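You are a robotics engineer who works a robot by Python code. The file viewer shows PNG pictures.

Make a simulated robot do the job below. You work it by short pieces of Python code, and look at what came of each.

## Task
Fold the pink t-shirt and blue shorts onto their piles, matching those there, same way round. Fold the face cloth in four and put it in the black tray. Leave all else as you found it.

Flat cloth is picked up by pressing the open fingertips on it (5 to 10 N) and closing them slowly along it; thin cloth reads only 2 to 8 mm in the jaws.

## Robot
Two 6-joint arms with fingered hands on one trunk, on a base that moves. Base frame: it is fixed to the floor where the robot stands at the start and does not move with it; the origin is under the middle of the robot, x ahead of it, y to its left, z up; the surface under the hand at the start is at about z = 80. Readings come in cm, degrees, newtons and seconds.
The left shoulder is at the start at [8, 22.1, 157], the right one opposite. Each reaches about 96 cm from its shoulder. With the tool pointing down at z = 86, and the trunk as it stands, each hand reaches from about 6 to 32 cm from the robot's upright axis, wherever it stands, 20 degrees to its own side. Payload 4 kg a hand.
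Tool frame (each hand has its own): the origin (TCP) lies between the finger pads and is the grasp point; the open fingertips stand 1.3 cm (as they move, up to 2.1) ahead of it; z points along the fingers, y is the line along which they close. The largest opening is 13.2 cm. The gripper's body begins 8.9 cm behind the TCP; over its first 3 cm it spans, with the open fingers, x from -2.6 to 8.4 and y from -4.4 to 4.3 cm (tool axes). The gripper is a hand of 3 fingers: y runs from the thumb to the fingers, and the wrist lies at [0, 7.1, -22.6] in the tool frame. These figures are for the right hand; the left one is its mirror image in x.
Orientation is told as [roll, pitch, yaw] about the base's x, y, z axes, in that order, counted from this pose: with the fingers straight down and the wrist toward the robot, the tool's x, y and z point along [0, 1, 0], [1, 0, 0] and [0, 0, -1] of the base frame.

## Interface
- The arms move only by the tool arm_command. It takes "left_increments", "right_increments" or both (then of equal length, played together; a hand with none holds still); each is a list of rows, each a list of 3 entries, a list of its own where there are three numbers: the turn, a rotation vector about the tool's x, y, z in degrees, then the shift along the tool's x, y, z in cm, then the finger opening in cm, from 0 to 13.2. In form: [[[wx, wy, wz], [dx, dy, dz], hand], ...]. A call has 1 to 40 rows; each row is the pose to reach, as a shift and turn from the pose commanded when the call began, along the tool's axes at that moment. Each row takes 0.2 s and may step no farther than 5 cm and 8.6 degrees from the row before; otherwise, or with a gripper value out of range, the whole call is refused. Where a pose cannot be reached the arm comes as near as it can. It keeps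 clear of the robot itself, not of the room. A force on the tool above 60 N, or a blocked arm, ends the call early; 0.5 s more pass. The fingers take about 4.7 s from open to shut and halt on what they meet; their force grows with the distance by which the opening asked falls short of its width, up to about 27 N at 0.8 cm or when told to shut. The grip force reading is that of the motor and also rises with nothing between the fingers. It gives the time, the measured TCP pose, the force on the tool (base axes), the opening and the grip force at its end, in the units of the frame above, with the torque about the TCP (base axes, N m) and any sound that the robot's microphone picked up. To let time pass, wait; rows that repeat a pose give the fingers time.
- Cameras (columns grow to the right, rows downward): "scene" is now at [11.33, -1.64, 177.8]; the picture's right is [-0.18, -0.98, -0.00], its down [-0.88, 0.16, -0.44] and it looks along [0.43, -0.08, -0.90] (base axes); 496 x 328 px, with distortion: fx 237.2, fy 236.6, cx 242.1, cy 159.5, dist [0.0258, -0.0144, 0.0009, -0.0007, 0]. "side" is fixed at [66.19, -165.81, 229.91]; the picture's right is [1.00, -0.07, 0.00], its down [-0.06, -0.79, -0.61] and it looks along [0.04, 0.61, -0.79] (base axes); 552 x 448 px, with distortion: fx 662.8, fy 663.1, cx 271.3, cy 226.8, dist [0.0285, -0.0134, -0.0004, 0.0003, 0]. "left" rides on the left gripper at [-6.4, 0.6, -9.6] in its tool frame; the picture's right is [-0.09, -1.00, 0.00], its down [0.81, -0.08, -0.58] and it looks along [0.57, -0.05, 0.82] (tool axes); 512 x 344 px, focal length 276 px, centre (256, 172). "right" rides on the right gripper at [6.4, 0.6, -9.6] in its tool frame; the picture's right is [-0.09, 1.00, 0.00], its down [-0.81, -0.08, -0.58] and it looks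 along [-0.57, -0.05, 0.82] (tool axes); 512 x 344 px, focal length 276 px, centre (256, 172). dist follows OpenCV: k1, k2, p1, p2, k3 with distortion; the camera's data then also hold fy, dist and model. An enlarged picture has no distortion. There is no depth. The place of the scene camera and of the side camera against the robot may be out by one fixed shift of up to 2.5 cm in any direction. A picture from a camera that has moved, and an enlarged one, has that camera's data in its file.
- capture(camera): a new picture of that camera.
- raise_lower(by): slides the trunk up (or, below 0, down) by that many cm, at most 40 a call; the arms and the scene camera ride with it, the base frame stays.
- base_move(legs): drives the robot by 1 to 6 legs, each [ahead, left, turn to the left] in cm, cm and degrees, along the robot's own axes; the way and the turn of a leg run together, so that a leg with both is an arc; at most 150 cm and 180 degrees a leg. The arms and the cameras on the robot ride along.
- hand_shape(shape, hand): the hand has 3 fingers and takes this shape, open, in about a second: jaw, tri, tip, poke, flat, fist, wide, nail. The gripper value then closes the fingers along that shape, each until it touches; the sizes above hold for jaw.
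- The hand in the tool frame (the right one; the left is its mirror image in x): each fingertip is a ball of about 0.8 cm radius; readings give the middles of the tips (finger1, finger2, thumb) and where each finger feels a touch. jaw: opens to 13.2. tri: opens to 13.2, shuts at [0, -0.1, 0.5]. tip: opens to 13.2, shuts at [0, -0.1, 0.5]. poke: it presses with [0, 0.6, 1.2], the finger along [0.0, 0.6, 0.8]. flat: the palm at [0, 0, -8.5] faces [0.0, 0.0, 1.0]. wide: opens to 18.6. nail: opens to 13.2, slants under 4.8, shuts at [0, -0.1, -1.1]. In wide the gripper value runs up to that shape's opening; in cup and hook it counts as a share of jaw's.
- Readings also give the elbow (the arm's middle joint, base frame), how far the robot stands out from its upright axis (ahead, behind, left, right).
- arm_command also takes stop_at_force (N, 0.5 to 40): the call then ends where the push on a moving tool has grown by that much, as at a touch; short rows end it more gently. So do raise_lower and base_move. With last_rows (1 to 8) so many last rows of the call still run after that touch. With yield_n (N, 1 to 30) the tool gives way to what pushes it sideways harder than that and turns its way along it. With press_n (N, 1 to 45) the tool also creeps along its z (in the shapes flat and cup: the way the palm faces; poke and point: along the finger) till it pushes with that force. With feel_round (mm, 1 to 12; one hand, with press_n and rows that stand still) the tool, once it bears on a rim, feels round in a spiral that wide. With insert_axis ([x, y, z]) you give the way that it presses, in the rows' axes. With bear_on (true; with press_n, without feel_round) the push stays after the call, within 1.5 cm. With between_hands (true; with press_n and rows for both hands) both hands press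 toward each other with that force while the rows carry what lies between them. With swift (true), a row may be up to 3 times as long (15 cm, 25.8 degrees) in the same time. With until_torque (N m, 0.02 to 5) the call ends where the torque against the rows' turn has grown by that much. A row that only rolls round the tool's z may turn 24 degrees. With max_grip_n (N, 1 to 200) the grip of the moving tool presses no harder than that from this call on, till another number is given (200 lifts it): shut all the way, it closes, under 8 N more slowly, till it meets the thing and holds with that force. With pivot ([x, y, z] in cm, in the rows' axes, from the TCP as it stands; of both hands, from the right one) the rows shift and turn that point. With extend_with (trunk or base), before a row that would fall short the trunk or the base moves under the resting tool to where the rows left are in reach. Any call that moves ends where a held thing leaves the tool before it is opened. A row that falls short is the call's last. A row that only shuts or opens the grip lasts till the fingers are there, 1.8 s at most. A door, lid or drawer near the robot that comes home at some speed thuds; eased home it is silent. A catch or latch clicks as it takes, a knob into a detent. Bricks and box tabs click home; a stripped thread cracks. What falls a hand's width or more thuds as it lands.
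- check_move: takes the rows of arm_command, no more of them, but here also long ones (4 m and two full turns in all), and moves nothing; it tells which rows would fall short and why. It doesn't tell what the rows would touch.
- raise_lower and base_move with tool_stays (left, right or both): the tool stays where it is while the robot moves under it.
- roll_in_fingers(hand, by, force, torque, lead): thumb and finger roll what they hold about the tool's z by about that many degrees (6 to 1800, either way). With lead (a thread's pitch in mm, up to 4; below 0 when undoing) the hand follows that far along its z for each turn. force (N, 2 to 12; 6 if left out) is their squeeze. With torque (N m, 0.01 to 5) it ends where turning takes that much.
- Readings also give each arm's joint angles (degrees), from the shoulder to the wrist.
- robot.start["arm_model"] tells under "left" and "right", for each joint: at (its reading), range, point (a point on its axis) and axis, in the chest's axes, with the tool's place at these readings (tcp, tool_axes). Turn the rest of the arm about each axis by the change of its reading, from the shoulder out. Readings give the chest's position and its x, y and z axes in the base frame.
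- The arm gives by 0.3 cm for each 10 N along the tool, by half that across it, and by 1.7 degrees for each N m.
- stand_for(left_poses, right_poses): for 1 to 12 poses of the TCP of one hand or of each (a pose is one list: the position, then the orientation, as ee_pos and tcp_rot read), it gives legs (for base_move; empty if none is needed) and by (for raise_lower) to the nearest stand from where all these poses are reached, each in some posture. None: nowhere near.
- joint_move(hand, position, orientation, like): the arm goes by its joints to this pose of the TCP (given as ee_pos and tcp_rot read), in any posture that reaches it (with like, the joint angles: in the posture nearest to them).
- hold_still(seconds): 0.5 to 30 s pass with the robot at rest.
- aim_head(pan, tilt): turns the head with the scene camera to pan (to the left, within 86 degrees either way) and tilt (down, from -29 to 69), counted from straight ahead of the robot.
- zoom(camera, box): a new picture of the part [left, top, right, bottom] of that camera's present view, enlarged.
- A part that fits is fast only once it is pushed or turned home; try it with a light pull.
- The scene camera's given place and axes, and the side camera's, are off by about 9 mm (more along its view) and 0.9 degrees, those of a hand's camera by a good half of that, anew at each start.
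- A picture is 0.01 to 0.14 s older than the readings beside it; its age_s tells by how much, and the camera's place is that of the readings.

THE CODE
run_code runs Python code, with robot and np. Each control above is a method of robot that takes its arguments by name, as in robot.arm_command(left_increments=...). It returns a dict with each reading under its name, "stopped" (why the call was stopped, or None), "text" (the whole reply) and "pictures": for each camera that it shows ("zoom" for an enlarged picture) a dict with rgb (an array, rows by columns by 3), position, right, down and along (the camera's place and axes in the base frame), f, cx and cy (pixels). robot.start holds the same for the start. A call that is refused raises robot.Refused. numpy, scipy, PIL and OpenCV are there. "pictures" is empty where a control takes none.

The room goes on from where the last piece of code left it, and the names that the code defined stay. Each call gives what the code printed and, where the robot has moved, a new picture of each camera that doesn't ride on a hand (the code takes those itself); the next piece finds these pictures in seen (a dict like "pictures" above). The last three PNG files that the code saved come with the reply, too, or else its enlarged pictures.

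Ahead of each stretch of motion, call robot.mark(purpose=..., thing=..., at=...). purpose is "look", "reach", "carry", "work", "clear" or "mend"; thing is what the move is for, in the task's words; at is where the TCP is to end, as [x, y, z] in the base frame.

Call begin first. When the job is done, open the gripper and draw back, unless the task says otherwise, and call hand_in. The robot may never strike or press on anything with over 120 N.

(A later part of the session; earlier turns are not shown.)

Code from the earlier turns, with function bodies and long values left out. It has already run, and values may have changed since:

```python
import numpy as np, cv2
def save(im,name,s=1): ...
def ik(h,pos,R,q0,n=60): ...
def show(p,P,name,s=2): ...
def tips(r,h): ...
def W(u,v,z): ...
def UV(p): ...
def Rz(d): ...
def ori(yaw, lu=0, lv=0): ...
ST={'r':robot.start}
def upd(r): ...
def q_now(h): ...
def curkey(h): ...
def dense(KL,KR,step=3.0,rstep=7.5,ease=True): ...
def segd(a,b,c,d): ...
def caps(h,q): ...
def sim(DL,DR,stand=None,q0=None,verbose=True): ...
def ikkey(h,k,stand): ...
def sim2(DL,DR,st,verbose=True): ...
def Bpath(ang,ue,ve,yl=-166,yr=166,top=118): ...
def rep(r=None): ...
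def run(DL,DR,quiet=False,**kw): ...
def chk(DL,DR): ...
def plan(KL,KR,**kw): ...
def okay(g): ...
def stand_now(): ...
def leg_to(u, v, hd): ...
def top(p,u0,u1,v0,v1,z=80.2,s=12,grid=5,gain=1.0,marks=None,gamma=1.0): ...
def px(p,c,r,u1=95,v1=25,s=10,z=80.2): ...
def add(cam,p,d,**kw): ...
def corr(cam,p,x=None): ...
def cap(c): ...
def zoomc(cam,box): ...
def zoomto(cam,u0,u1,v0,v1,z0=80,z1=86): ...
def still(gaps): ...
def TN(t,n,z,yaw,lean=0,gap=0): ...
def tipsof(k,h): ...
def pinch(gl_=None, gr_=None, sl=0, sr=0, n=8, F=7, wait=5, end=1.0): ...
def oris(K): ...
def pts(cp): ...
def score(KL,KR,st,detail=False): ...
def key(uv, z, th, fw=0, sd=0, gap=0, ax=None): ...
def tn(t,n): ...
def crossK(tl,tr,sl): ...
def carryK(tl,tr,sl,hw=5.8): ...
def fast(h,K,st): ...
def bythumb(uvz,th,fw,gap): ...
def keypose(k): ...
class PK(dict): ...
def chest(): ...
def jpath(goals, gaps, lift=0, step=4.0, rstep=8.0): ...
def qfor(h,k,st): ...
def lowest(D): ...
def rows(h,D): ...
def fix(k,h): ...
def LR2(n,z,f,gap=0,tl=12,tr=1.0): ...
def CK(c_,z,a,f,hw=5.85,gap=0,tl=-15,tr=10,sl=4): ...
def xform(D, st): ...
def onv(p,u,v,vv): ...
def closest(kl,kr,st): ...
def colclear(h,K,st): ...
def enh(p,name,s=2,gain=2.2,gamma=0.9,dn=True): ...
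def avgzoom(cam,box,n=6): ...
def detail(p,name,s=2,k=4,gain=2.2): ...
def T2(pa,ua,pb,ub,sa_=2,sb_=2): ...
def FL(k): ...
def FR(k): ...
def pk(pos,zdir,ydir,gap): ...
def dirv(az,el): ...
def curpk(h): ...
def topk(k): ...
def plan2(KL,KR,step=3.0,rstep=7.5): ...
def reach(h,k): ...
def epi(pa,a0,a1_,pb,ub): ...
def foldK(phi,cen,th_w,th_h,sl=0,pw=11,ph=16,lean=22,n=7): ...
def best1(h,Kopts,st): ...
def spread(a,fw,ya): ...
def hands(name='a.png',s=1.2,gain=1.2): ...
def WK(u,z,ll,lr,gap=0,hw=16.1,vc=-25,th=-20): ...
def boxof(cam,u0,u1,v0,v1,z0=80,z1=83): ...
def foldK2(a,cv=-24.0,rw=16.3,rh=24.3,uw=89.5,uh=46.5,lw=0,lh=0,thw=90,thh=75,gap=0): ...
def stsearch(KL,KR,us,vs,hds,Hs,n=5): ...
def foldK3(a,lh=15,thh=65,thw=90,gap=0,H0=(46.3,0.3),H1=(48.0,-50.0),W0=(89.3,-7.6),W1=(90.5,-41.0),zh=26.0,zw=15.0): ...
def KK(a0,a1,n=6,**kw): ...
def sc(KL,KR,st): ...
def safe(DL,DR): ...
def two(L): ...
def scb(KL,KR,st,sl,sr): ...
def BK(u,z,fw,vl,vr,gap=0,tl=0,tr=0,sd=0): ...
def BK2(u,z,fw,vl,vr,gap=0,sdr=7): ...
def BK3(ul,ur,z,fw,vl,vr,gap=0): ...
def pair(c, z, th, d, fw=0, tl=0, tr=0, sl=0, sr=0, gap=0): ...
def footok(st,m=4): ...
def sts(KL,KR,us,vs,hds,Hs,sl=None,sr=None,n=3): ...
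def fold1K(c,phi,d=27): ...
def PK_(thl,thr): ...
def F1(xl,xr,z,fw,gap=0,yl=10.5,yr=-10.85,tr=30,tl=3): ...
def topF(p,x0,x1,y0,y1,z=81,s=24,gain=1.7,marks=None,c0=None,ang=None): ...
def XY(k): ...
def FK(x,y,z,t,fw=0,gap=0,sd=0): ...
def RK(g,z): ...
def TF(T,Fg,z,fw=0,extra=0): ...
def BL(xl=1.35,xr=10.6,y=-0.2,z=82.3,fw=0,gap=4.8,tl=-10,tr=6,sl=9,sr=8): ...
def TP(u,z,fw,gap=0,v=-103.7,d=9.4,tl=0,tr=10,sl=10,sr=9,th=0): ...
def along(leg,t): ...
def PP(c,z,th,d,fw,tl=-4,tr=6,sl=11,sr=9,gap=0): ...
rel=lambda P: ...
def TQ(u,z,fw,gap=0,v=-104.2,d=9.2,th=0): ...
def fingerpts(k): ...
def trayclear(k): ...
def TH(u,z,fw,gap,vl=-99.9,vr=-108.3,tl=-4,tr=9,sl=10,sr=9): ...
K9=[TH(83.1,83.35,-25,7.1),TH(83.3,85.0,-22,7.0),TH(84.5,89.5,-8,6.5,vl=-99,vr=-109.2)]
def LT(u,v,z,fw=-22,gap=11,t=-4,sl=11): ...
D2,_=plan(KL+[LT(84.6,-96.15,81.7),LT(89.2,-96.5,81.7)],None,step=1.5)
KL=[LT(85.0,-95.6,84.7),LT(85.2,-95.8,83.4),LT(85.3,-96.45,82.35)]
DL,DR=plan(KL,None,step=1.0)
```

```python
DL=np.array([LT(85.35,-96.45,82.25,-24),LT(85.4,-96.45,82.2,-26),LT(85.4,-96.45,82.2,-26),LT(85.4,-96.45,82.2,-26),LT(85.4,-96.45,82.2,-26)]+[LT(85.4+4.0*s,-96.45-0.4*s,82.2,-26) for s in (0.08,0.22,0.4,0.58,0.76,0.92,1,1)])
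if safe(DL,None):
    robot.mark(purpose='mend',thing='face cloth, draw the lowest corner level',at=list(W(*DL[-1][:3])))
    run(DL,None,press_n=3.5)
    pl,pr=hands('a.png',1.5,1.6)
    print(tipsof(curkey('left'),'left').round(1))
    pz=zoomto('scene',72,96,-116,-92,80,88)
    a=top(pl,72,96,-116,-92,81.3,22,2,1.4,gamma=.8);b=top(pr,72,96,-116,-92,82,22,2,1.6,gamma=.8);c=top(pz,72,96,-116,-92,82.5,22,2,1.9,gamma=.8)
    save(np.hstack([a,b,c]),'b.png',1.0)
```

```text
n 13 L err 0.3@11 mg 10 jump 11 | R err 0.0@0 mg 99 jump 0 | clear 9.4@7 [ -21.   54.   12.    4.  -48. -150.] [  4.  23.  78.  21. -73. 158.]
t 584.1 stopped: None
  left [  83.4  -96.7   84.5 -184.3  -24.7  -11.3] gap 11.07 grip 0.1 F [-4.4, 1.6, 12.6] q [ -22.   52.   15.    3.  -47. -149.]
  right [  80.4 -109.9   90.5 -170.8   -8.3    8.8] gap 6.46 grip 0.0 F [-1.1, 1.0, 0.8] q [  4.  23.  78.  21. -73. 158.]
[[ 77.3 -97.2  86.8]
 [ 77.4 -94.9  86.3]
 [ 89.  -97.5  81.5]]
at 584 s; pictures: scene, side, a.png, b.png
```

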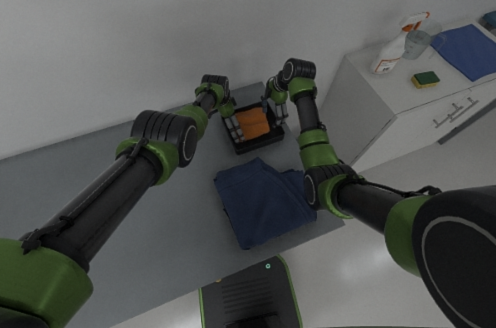

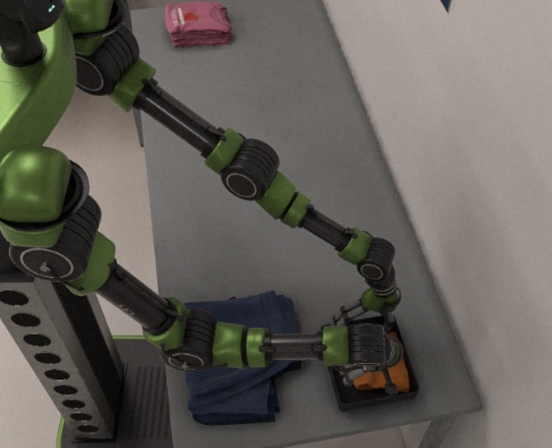

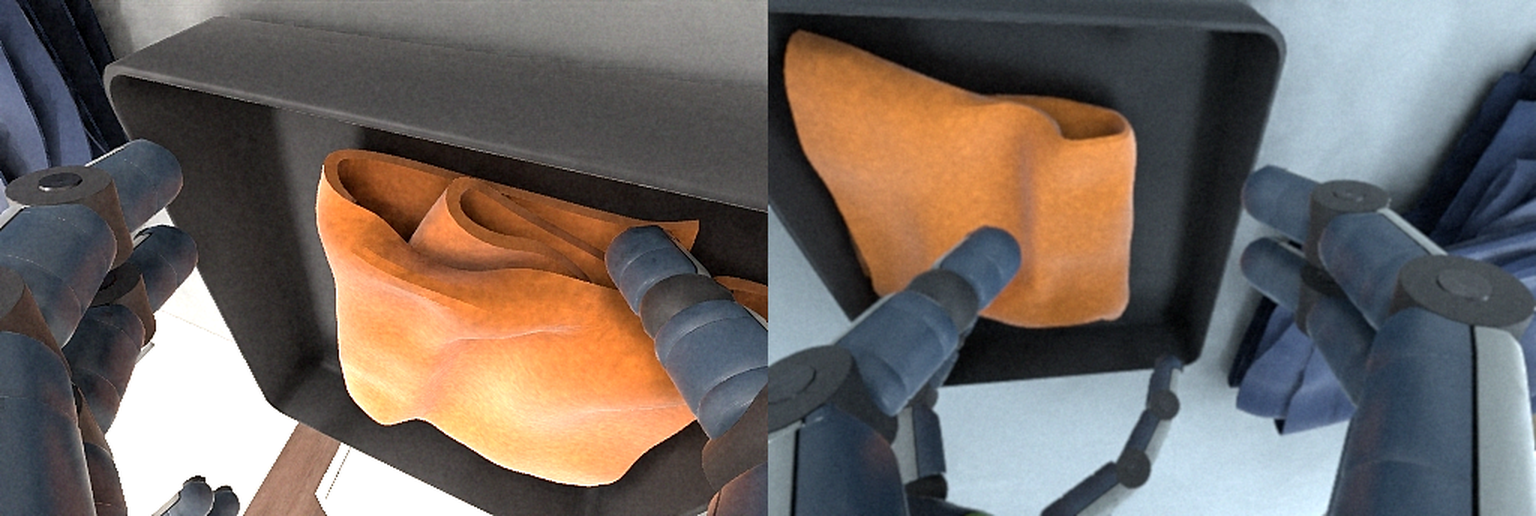

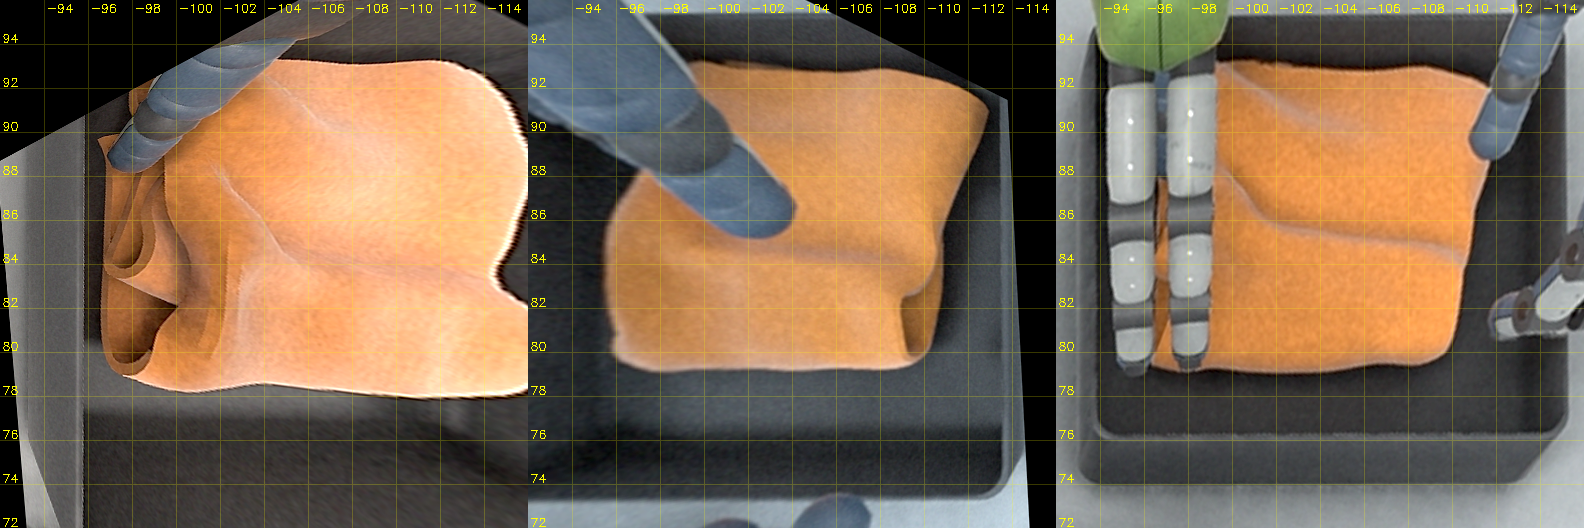

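```python
KL=[LT(88.8,-96.9,82.4,-24),LT(88.4,-96.0,83.8,-21),LT(87.9,-95.9,86.5,-16,10.2),LT(87,-97.5,90.5,-6,8.5)]
DL,DR=plan(KL,None,step=1.5)
print([round(float(trayclear(a)),1) for a in DL])
if safe(DL,None):
    robot.mark(purpose='clear',thing='face cloth',at=list(W(*DL[-1][:3])))
    run(DL,None)
    pl,pr=hands('a.png',1.5,1.6)
    pz=zoomto('scene',72,96,-116,-92,80,88)
    a=top(pl,72,96,-116,-92,81.5,22,2,1.4,gamma=.8);b=top(pr,72,96,-116,-92,82,22,2,1.6,gamma=.8);c=top(pz,72,96,-116,-92,82.5,22,2,1.9,gamma=.8)
    save(np.hstack([a,b,c]),'b.png',1.0)
    z1=avgzoom('left',[200,0,512,220],2);save(np.clip(z1['rgb']*1.4,0,255),'c.png',2)
```

```text
[0.4, 1.0, 0.7, 1.3, 2.5, 3.9, 5.1, 5.5]
n 8 L err 0.0@7 mg 13 jump 20 | R err 0.0@0 mg 99 jump 0 | clear 7.0@7 [ -28.   28.   70.  -12.  -64. -139.] [  4.  23.  78.  21. -73. 158.]
t 586.6 stopped: None
  left [  81.7  -96.7   91.1 -183.9   -7.   -11. ] gap 8.51 grip 0.1 F [0.5, 0.1, 0.1] q [ -28.   27.   72.  -12.  -65. -140.]
  right [  80.5 -109.9   90.4 -170.8   -8.4    8.8] gap 6.46 grip 0.1 F [-0.7, 0.5, 0.5] q [  4.  23.  78.  21. -73. 158.]
at 587 s; pictures: scene, side, a.png, b.png, c.png
```

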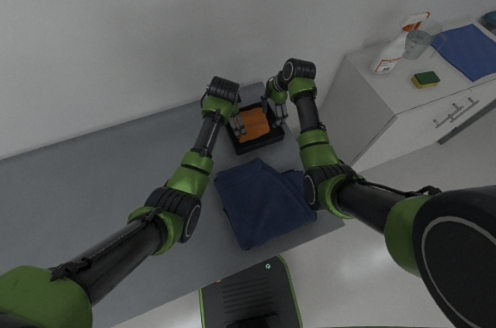

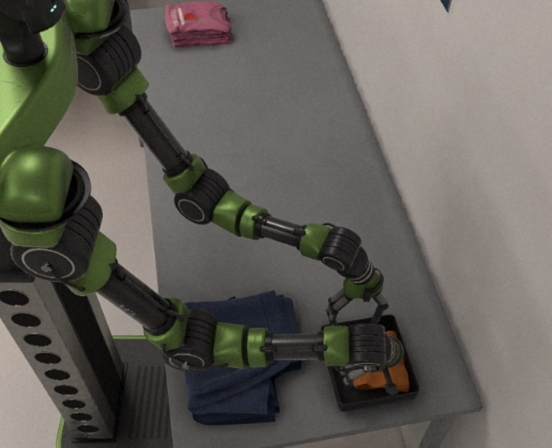

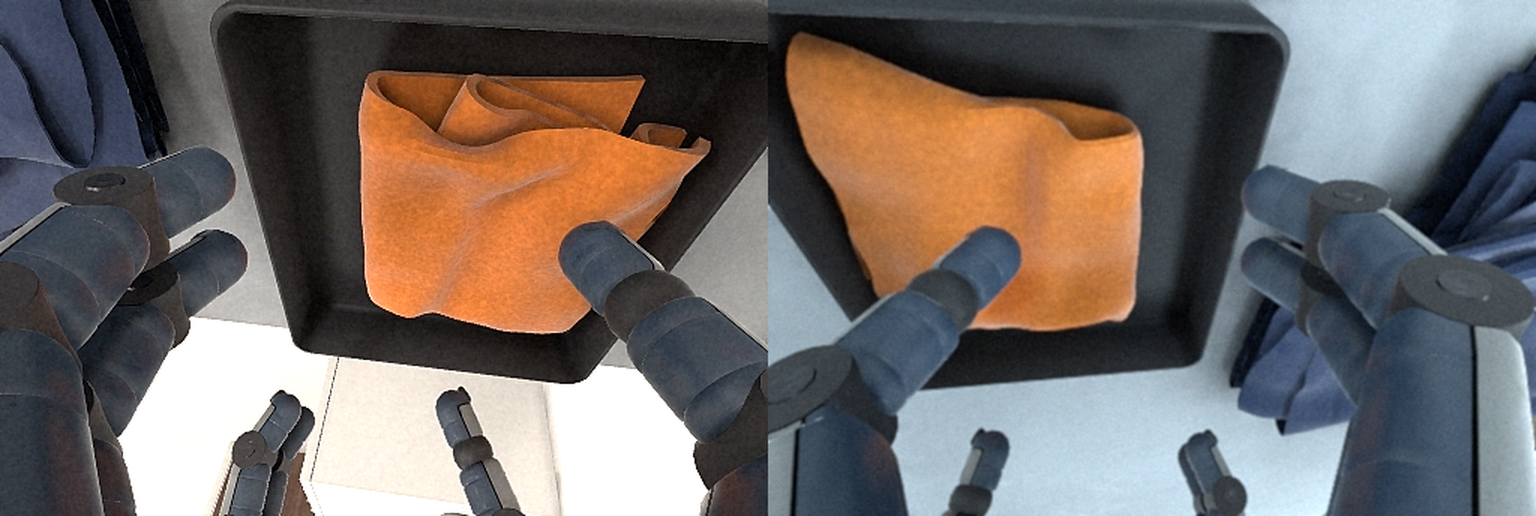

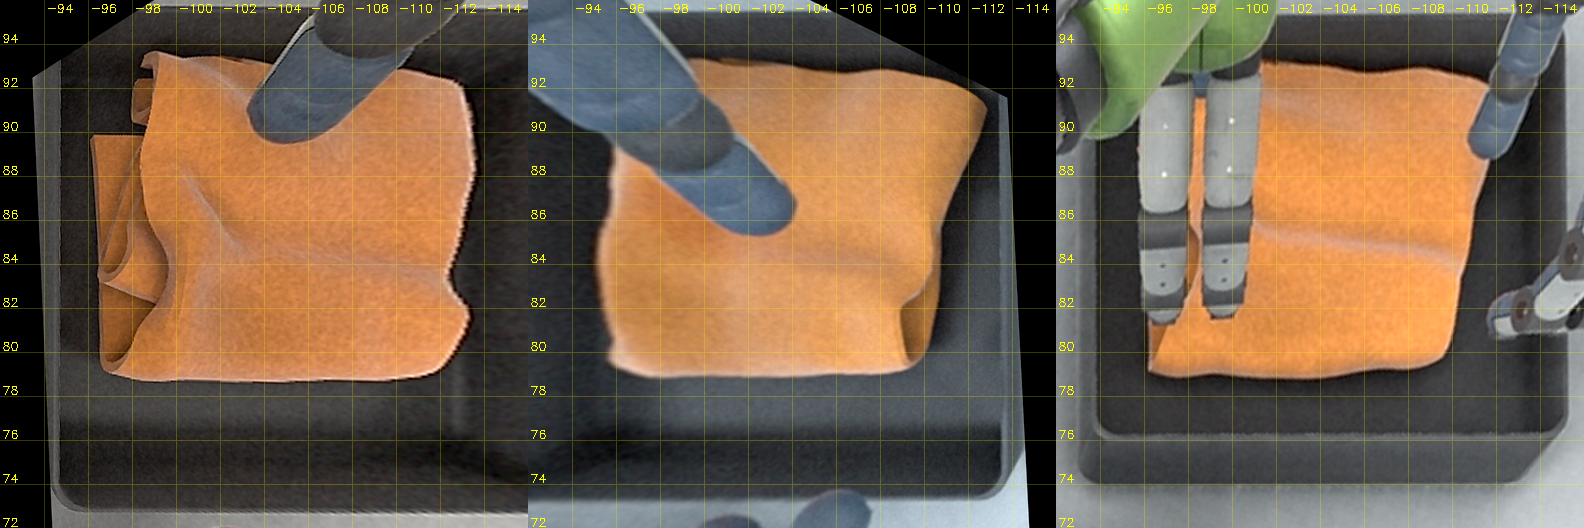

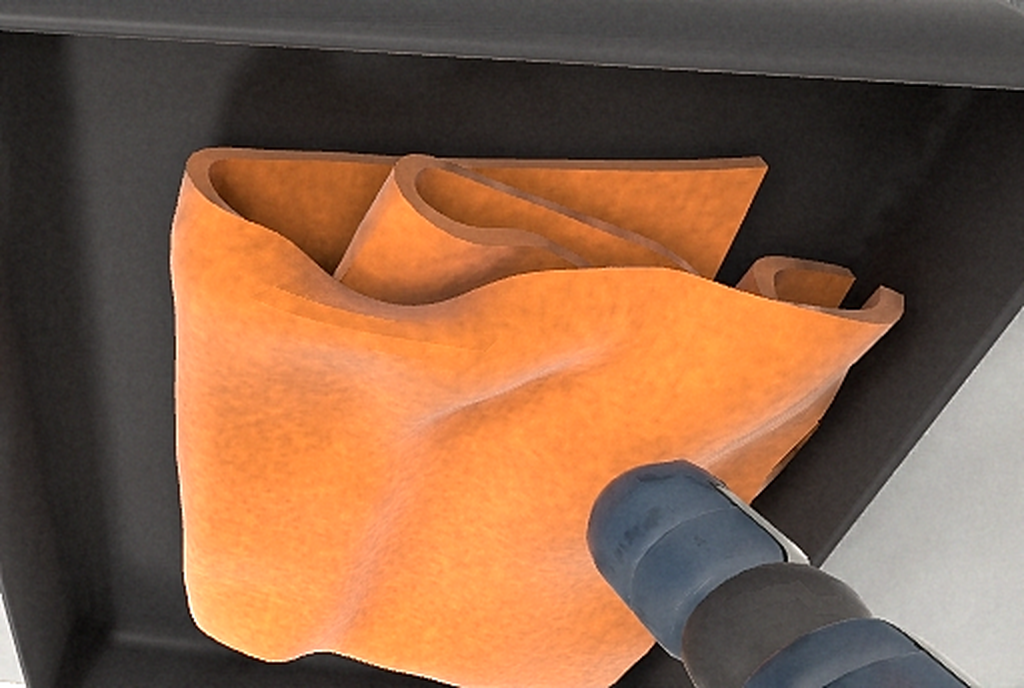

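```python
z1=avgzoom('left',[380,30,500,150],4);save(np.clip(z1['rgb']*1.4,0,255),'a.png',2)
z2=avgzoom('right',[0,0,270,240],3);save(np.clip(z2['rgb']*1.5,0,255),'b.png',1.8)
z3=avgzoom('side',[335,330,425,410],3);save(np.clip(z3['rgb']*1.5,0,255),'c.png',1.8)
print(UV(pl['position']),UV(pr['position']))
```

```text
[ 82.  -89.6  98.5] [  81.9 -118.    98.9]
at 587 s; pictures: a.png, b.png, c.png
```

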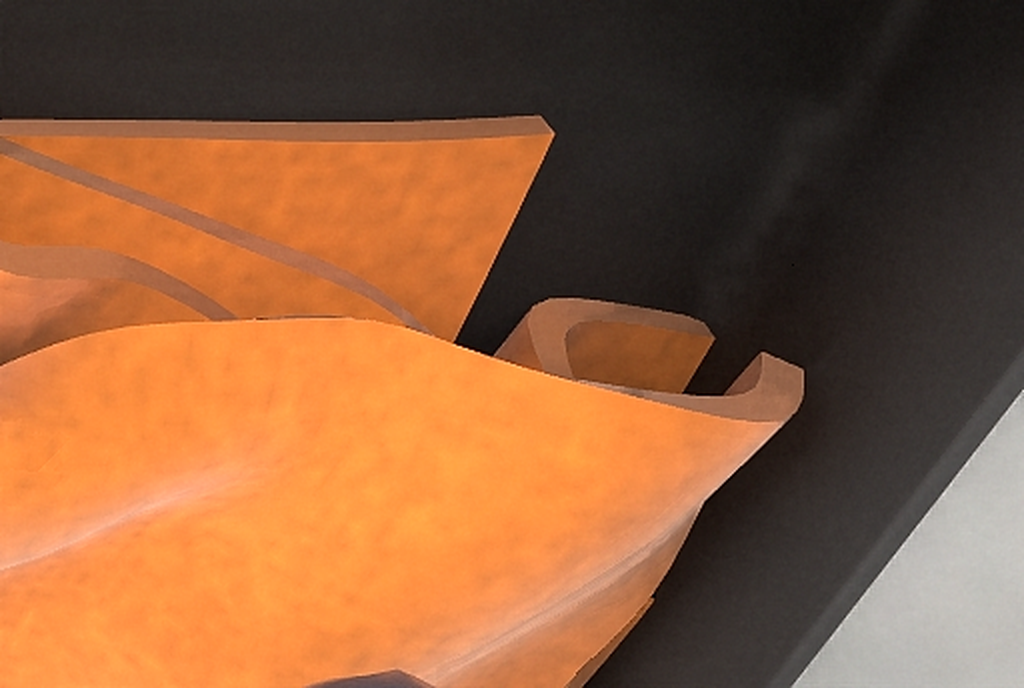

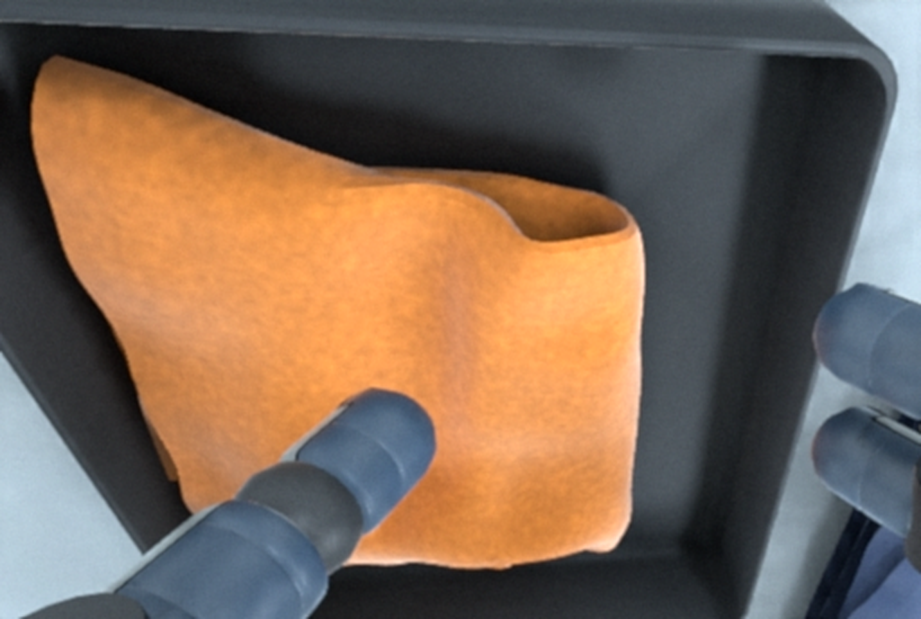

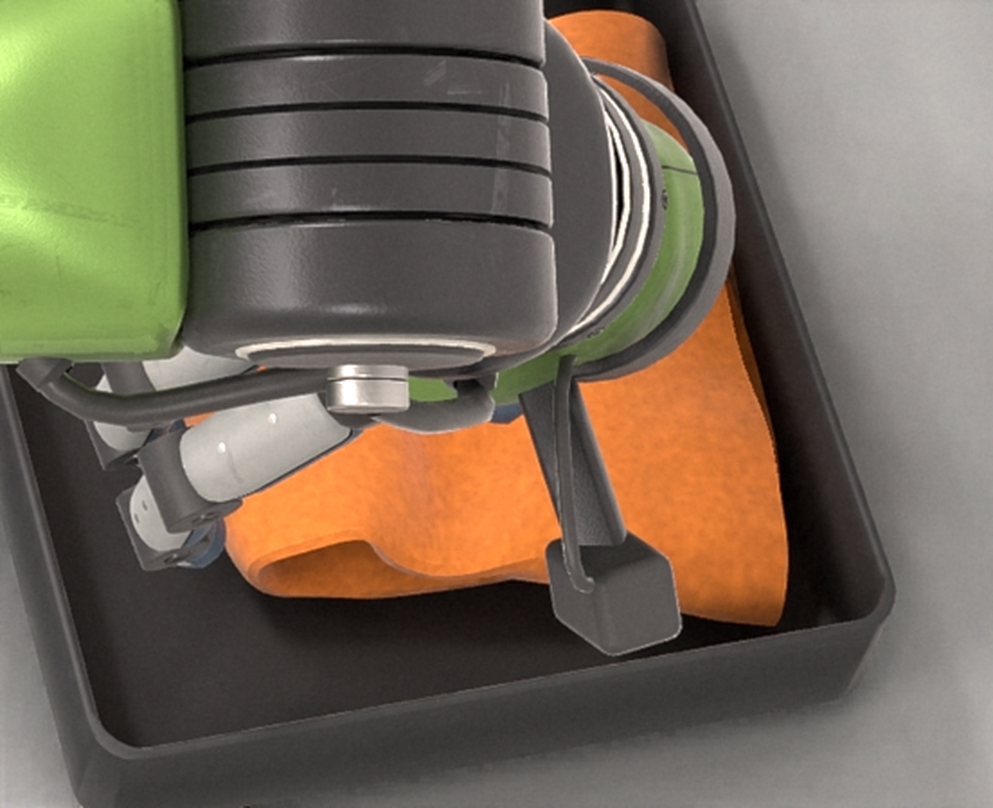

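```python
def RK2(u,v,z,th,fw,sd,g):
    k=key((u,v),z,th,fw,sd,g,0);k[3]-=360;return k
KL=[RK2(79.5,-93,98,-2,2,-8,8.5),RK2(64,-66,110,0,15,-3,9)]
KR=[RK2(78.5,-108.5,98,10,2,7,7.2),RK2(64,-92,110,25,15,3,9)]
DL,DR=plan(KL,KR,step=3.5)
if safe(DL,DR):
    robot.mark(purpose='clear',thing='face cloth in the black tray',at=list(W(64,-92,110)))
    run(DL,DR)
    ps=zoomto('side',35,98,-118,-76,80,88);save(np.clip(ps['rgb']*1.5,0,255),'a.png',2)
    ps2=zoomto('side',72,97,-117,-92,80,86);save(np.clip(ps2['rgb']*1.5,0,255),'b.png',1.6)
    pz=zoomto('scene',72,96,-116,-92,80,88);save(np.clip(pz['rgb']*1.7,0,255),'c.png',1.6)
```

```text
n 14 L err 6.5@13 mg 0 jump 8 | R err 0.0@1 mg 4 jump 9 | clear 7.3@1 [ -12.  -17.  147.  -16.  -85. -163.] [-21.  -3. 143.   9. -85. 168.]
left hand would fall short: row 12, 13, 14 (row 12: joint 3 at its end (1 is at the shoulder); short by 1.3 cm and 0.0 degrees; the last pose is in reach with the trunk moved by 10.0 cm; with extend_with the robot looks for a place from which the rows are in reach)
left fingertips at the last pose, as now bent (base frame): [[65.9, -58.2, 108.2], [66.2, -60.6, 108.3], [75.7, -58.3, 111.0]]
right f
at 587 s; pictures: scene, side
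```

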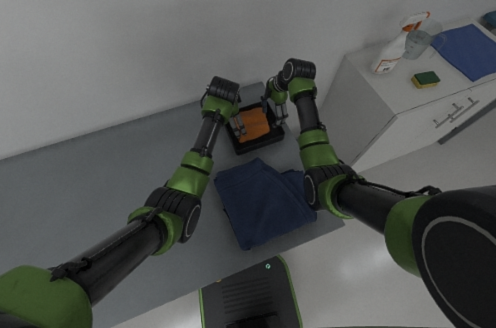

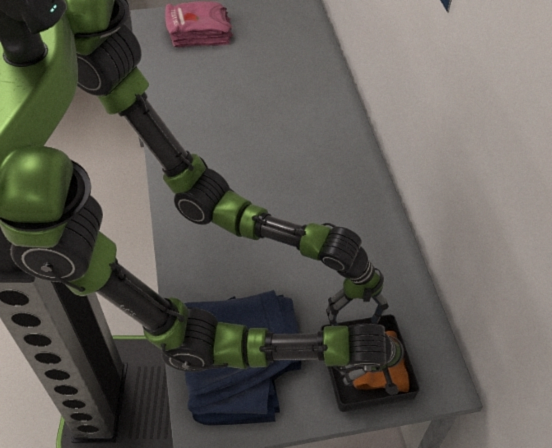

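```python
KL=[RK2(80,-93,97,-2,2,-8,8.5),RK2(72,-66,103,8,15,-3,9)]
KR=[RK2(79,-108.5,97,12,2,7,7.2),RK2(70,-86,103,30,15,3,9)]
DL,DR=plan(KL,KR,step=3.5)
if safe(DL,DR):
    robot.mark(purpose='clear',thing='face cloth in the black tray',at=list(W(70,-86,103)))
    run(DL,DR)
    ps=zoomto('side',35,98,-118,-76,80,88);save(np.clip(ps['rgb']*1.5,0,255),'a.png',2)
    ps2=zoomto('side',72,97,-117,-92,80,86);save(np.clip(ps2['rgb']*1.5,0,255),'b.png',1.6)
    pz=zoomto('scene',72,96,-116,-92,80,88);save(np.clip(pz['rgb']*1.7,0,255),'c.png',1.6)
```

```text
n 13 L err 0.0@1 mg 11 jump 8 | R err 0.0@1 mg 5 jump 8 | clear 7.5@0 [  -7.  -11.  136.  -18.  -73. -155.] [-28.   0. 125.   7. -71. 167.]
t 590.4 stopped: None
  left [  71.9  -66.1  103.  -172.    14.8   -3. ] gap 8.9 grip 0.0 F [-0.9, -0.2, 1.6] q [  -7.  -11.  136.  -18.  -74. -156.]
  right [  70.   -86.   102.9 -150.2   15.2    3.1] gap 8.96 grip 0.1 F [-0.3, 0.5, 0.0] q [-29.  -0. 125.   7. -70. 167.]
at 590 s; pictures: scene, side, a.png, b.png, c.png
```

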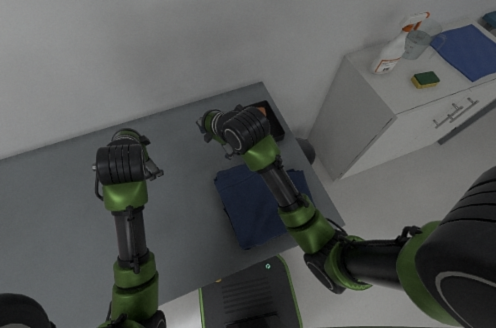

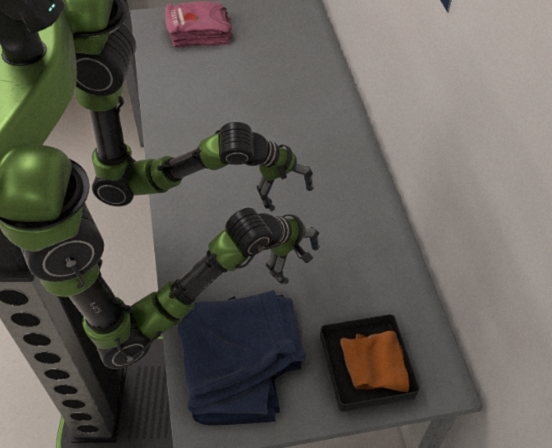

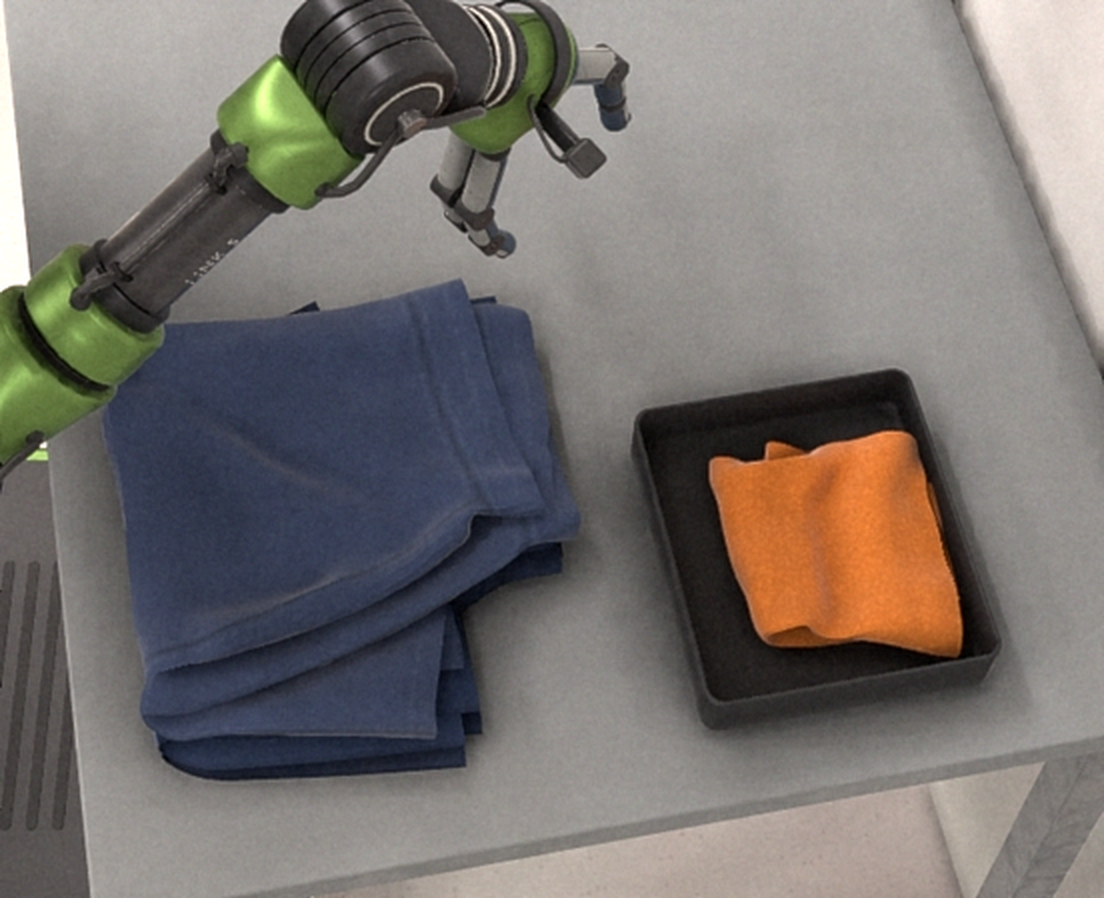

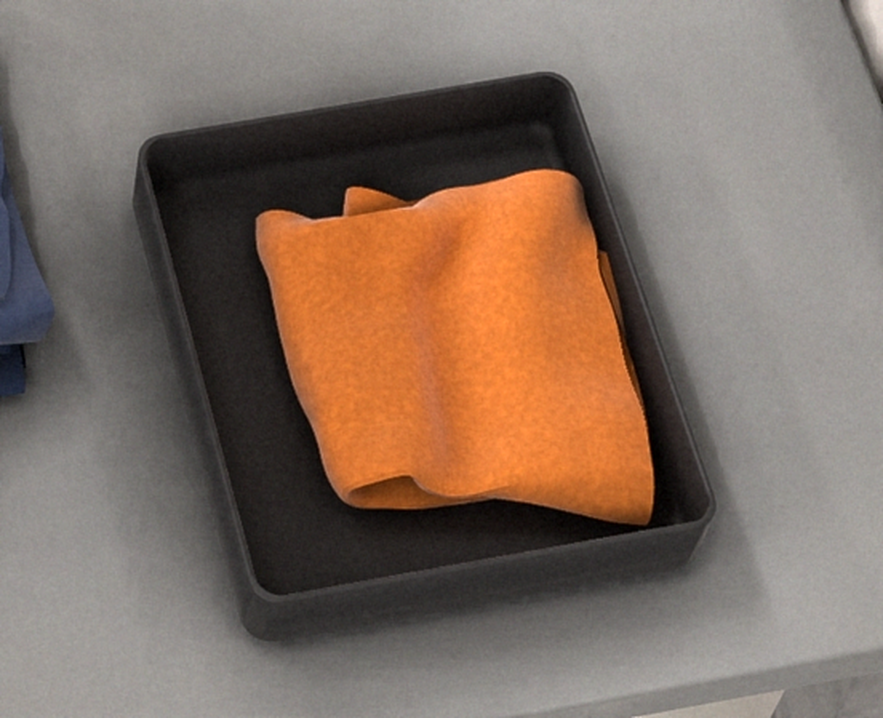

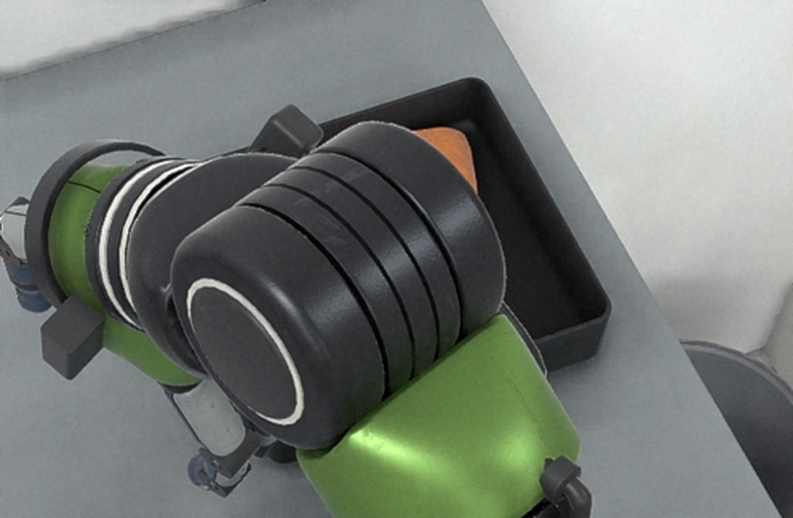

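```python
s0=robot.start['pictures']['side']['rgb'];s1=cap('side')['rgb']
save(np.clip(np.hstack([s0,s1])*1.3,0,255),'a.png',1.5)
z=avgzoom('side',[150,0,250,65],4);save(np.clip(z['rgb']*1.4,0,255),'b.png',2)
cr=lambda im,b:cv2.resize(im[b[1]:b[3],b[0]:b[2]],None,fx=3,fy=3,interpolation=cv2.INTER_CUBIC)
save(np.clip(np.hstack([cr(s0,(165,280,430,435)),cr(s1,(165,280,430,435))])*1.5,0,255),'c.png')
```

```text
at 590 s; pictures: a.png, b.png, c.png
```

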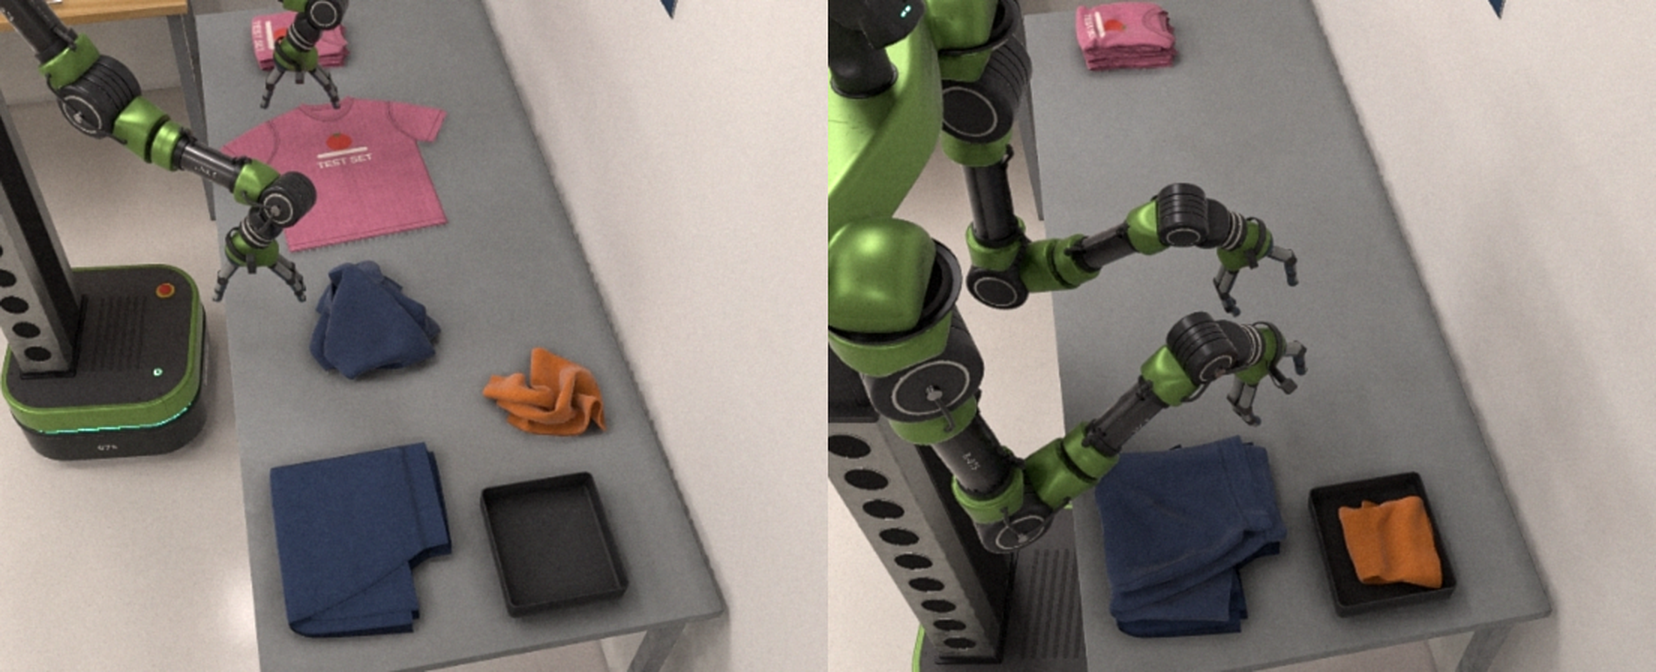

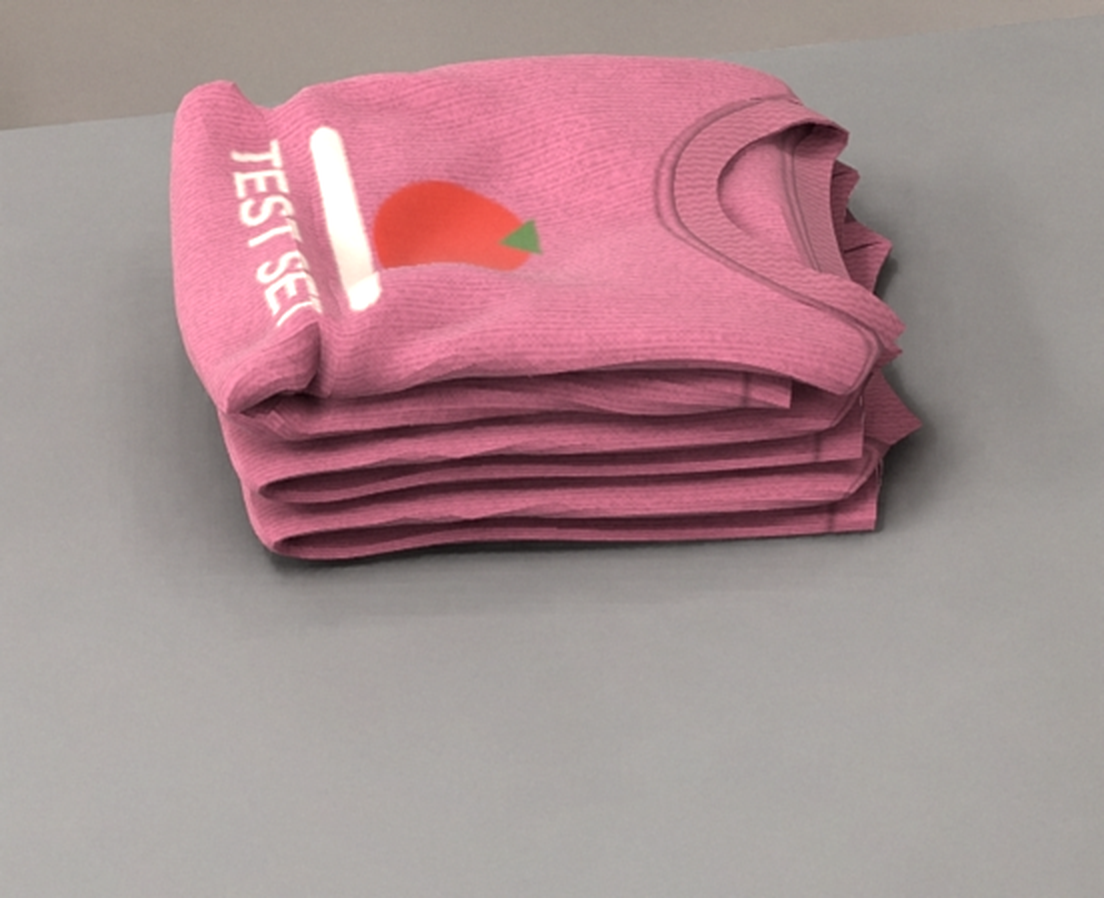

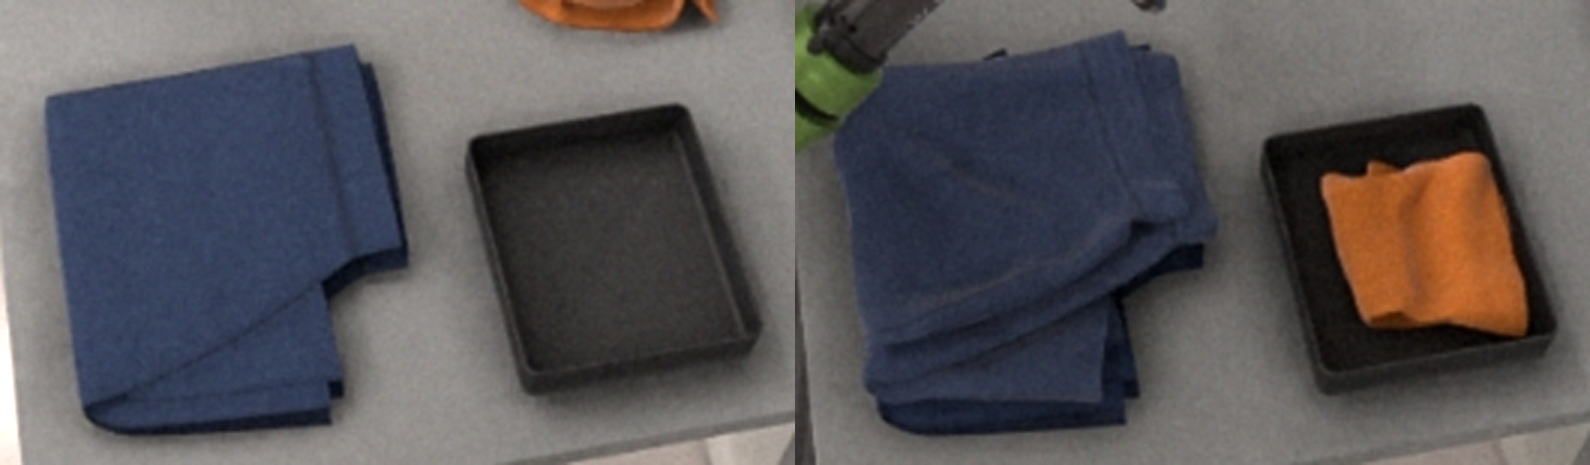

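Request:
hand_in()

```text
Handed in.
```

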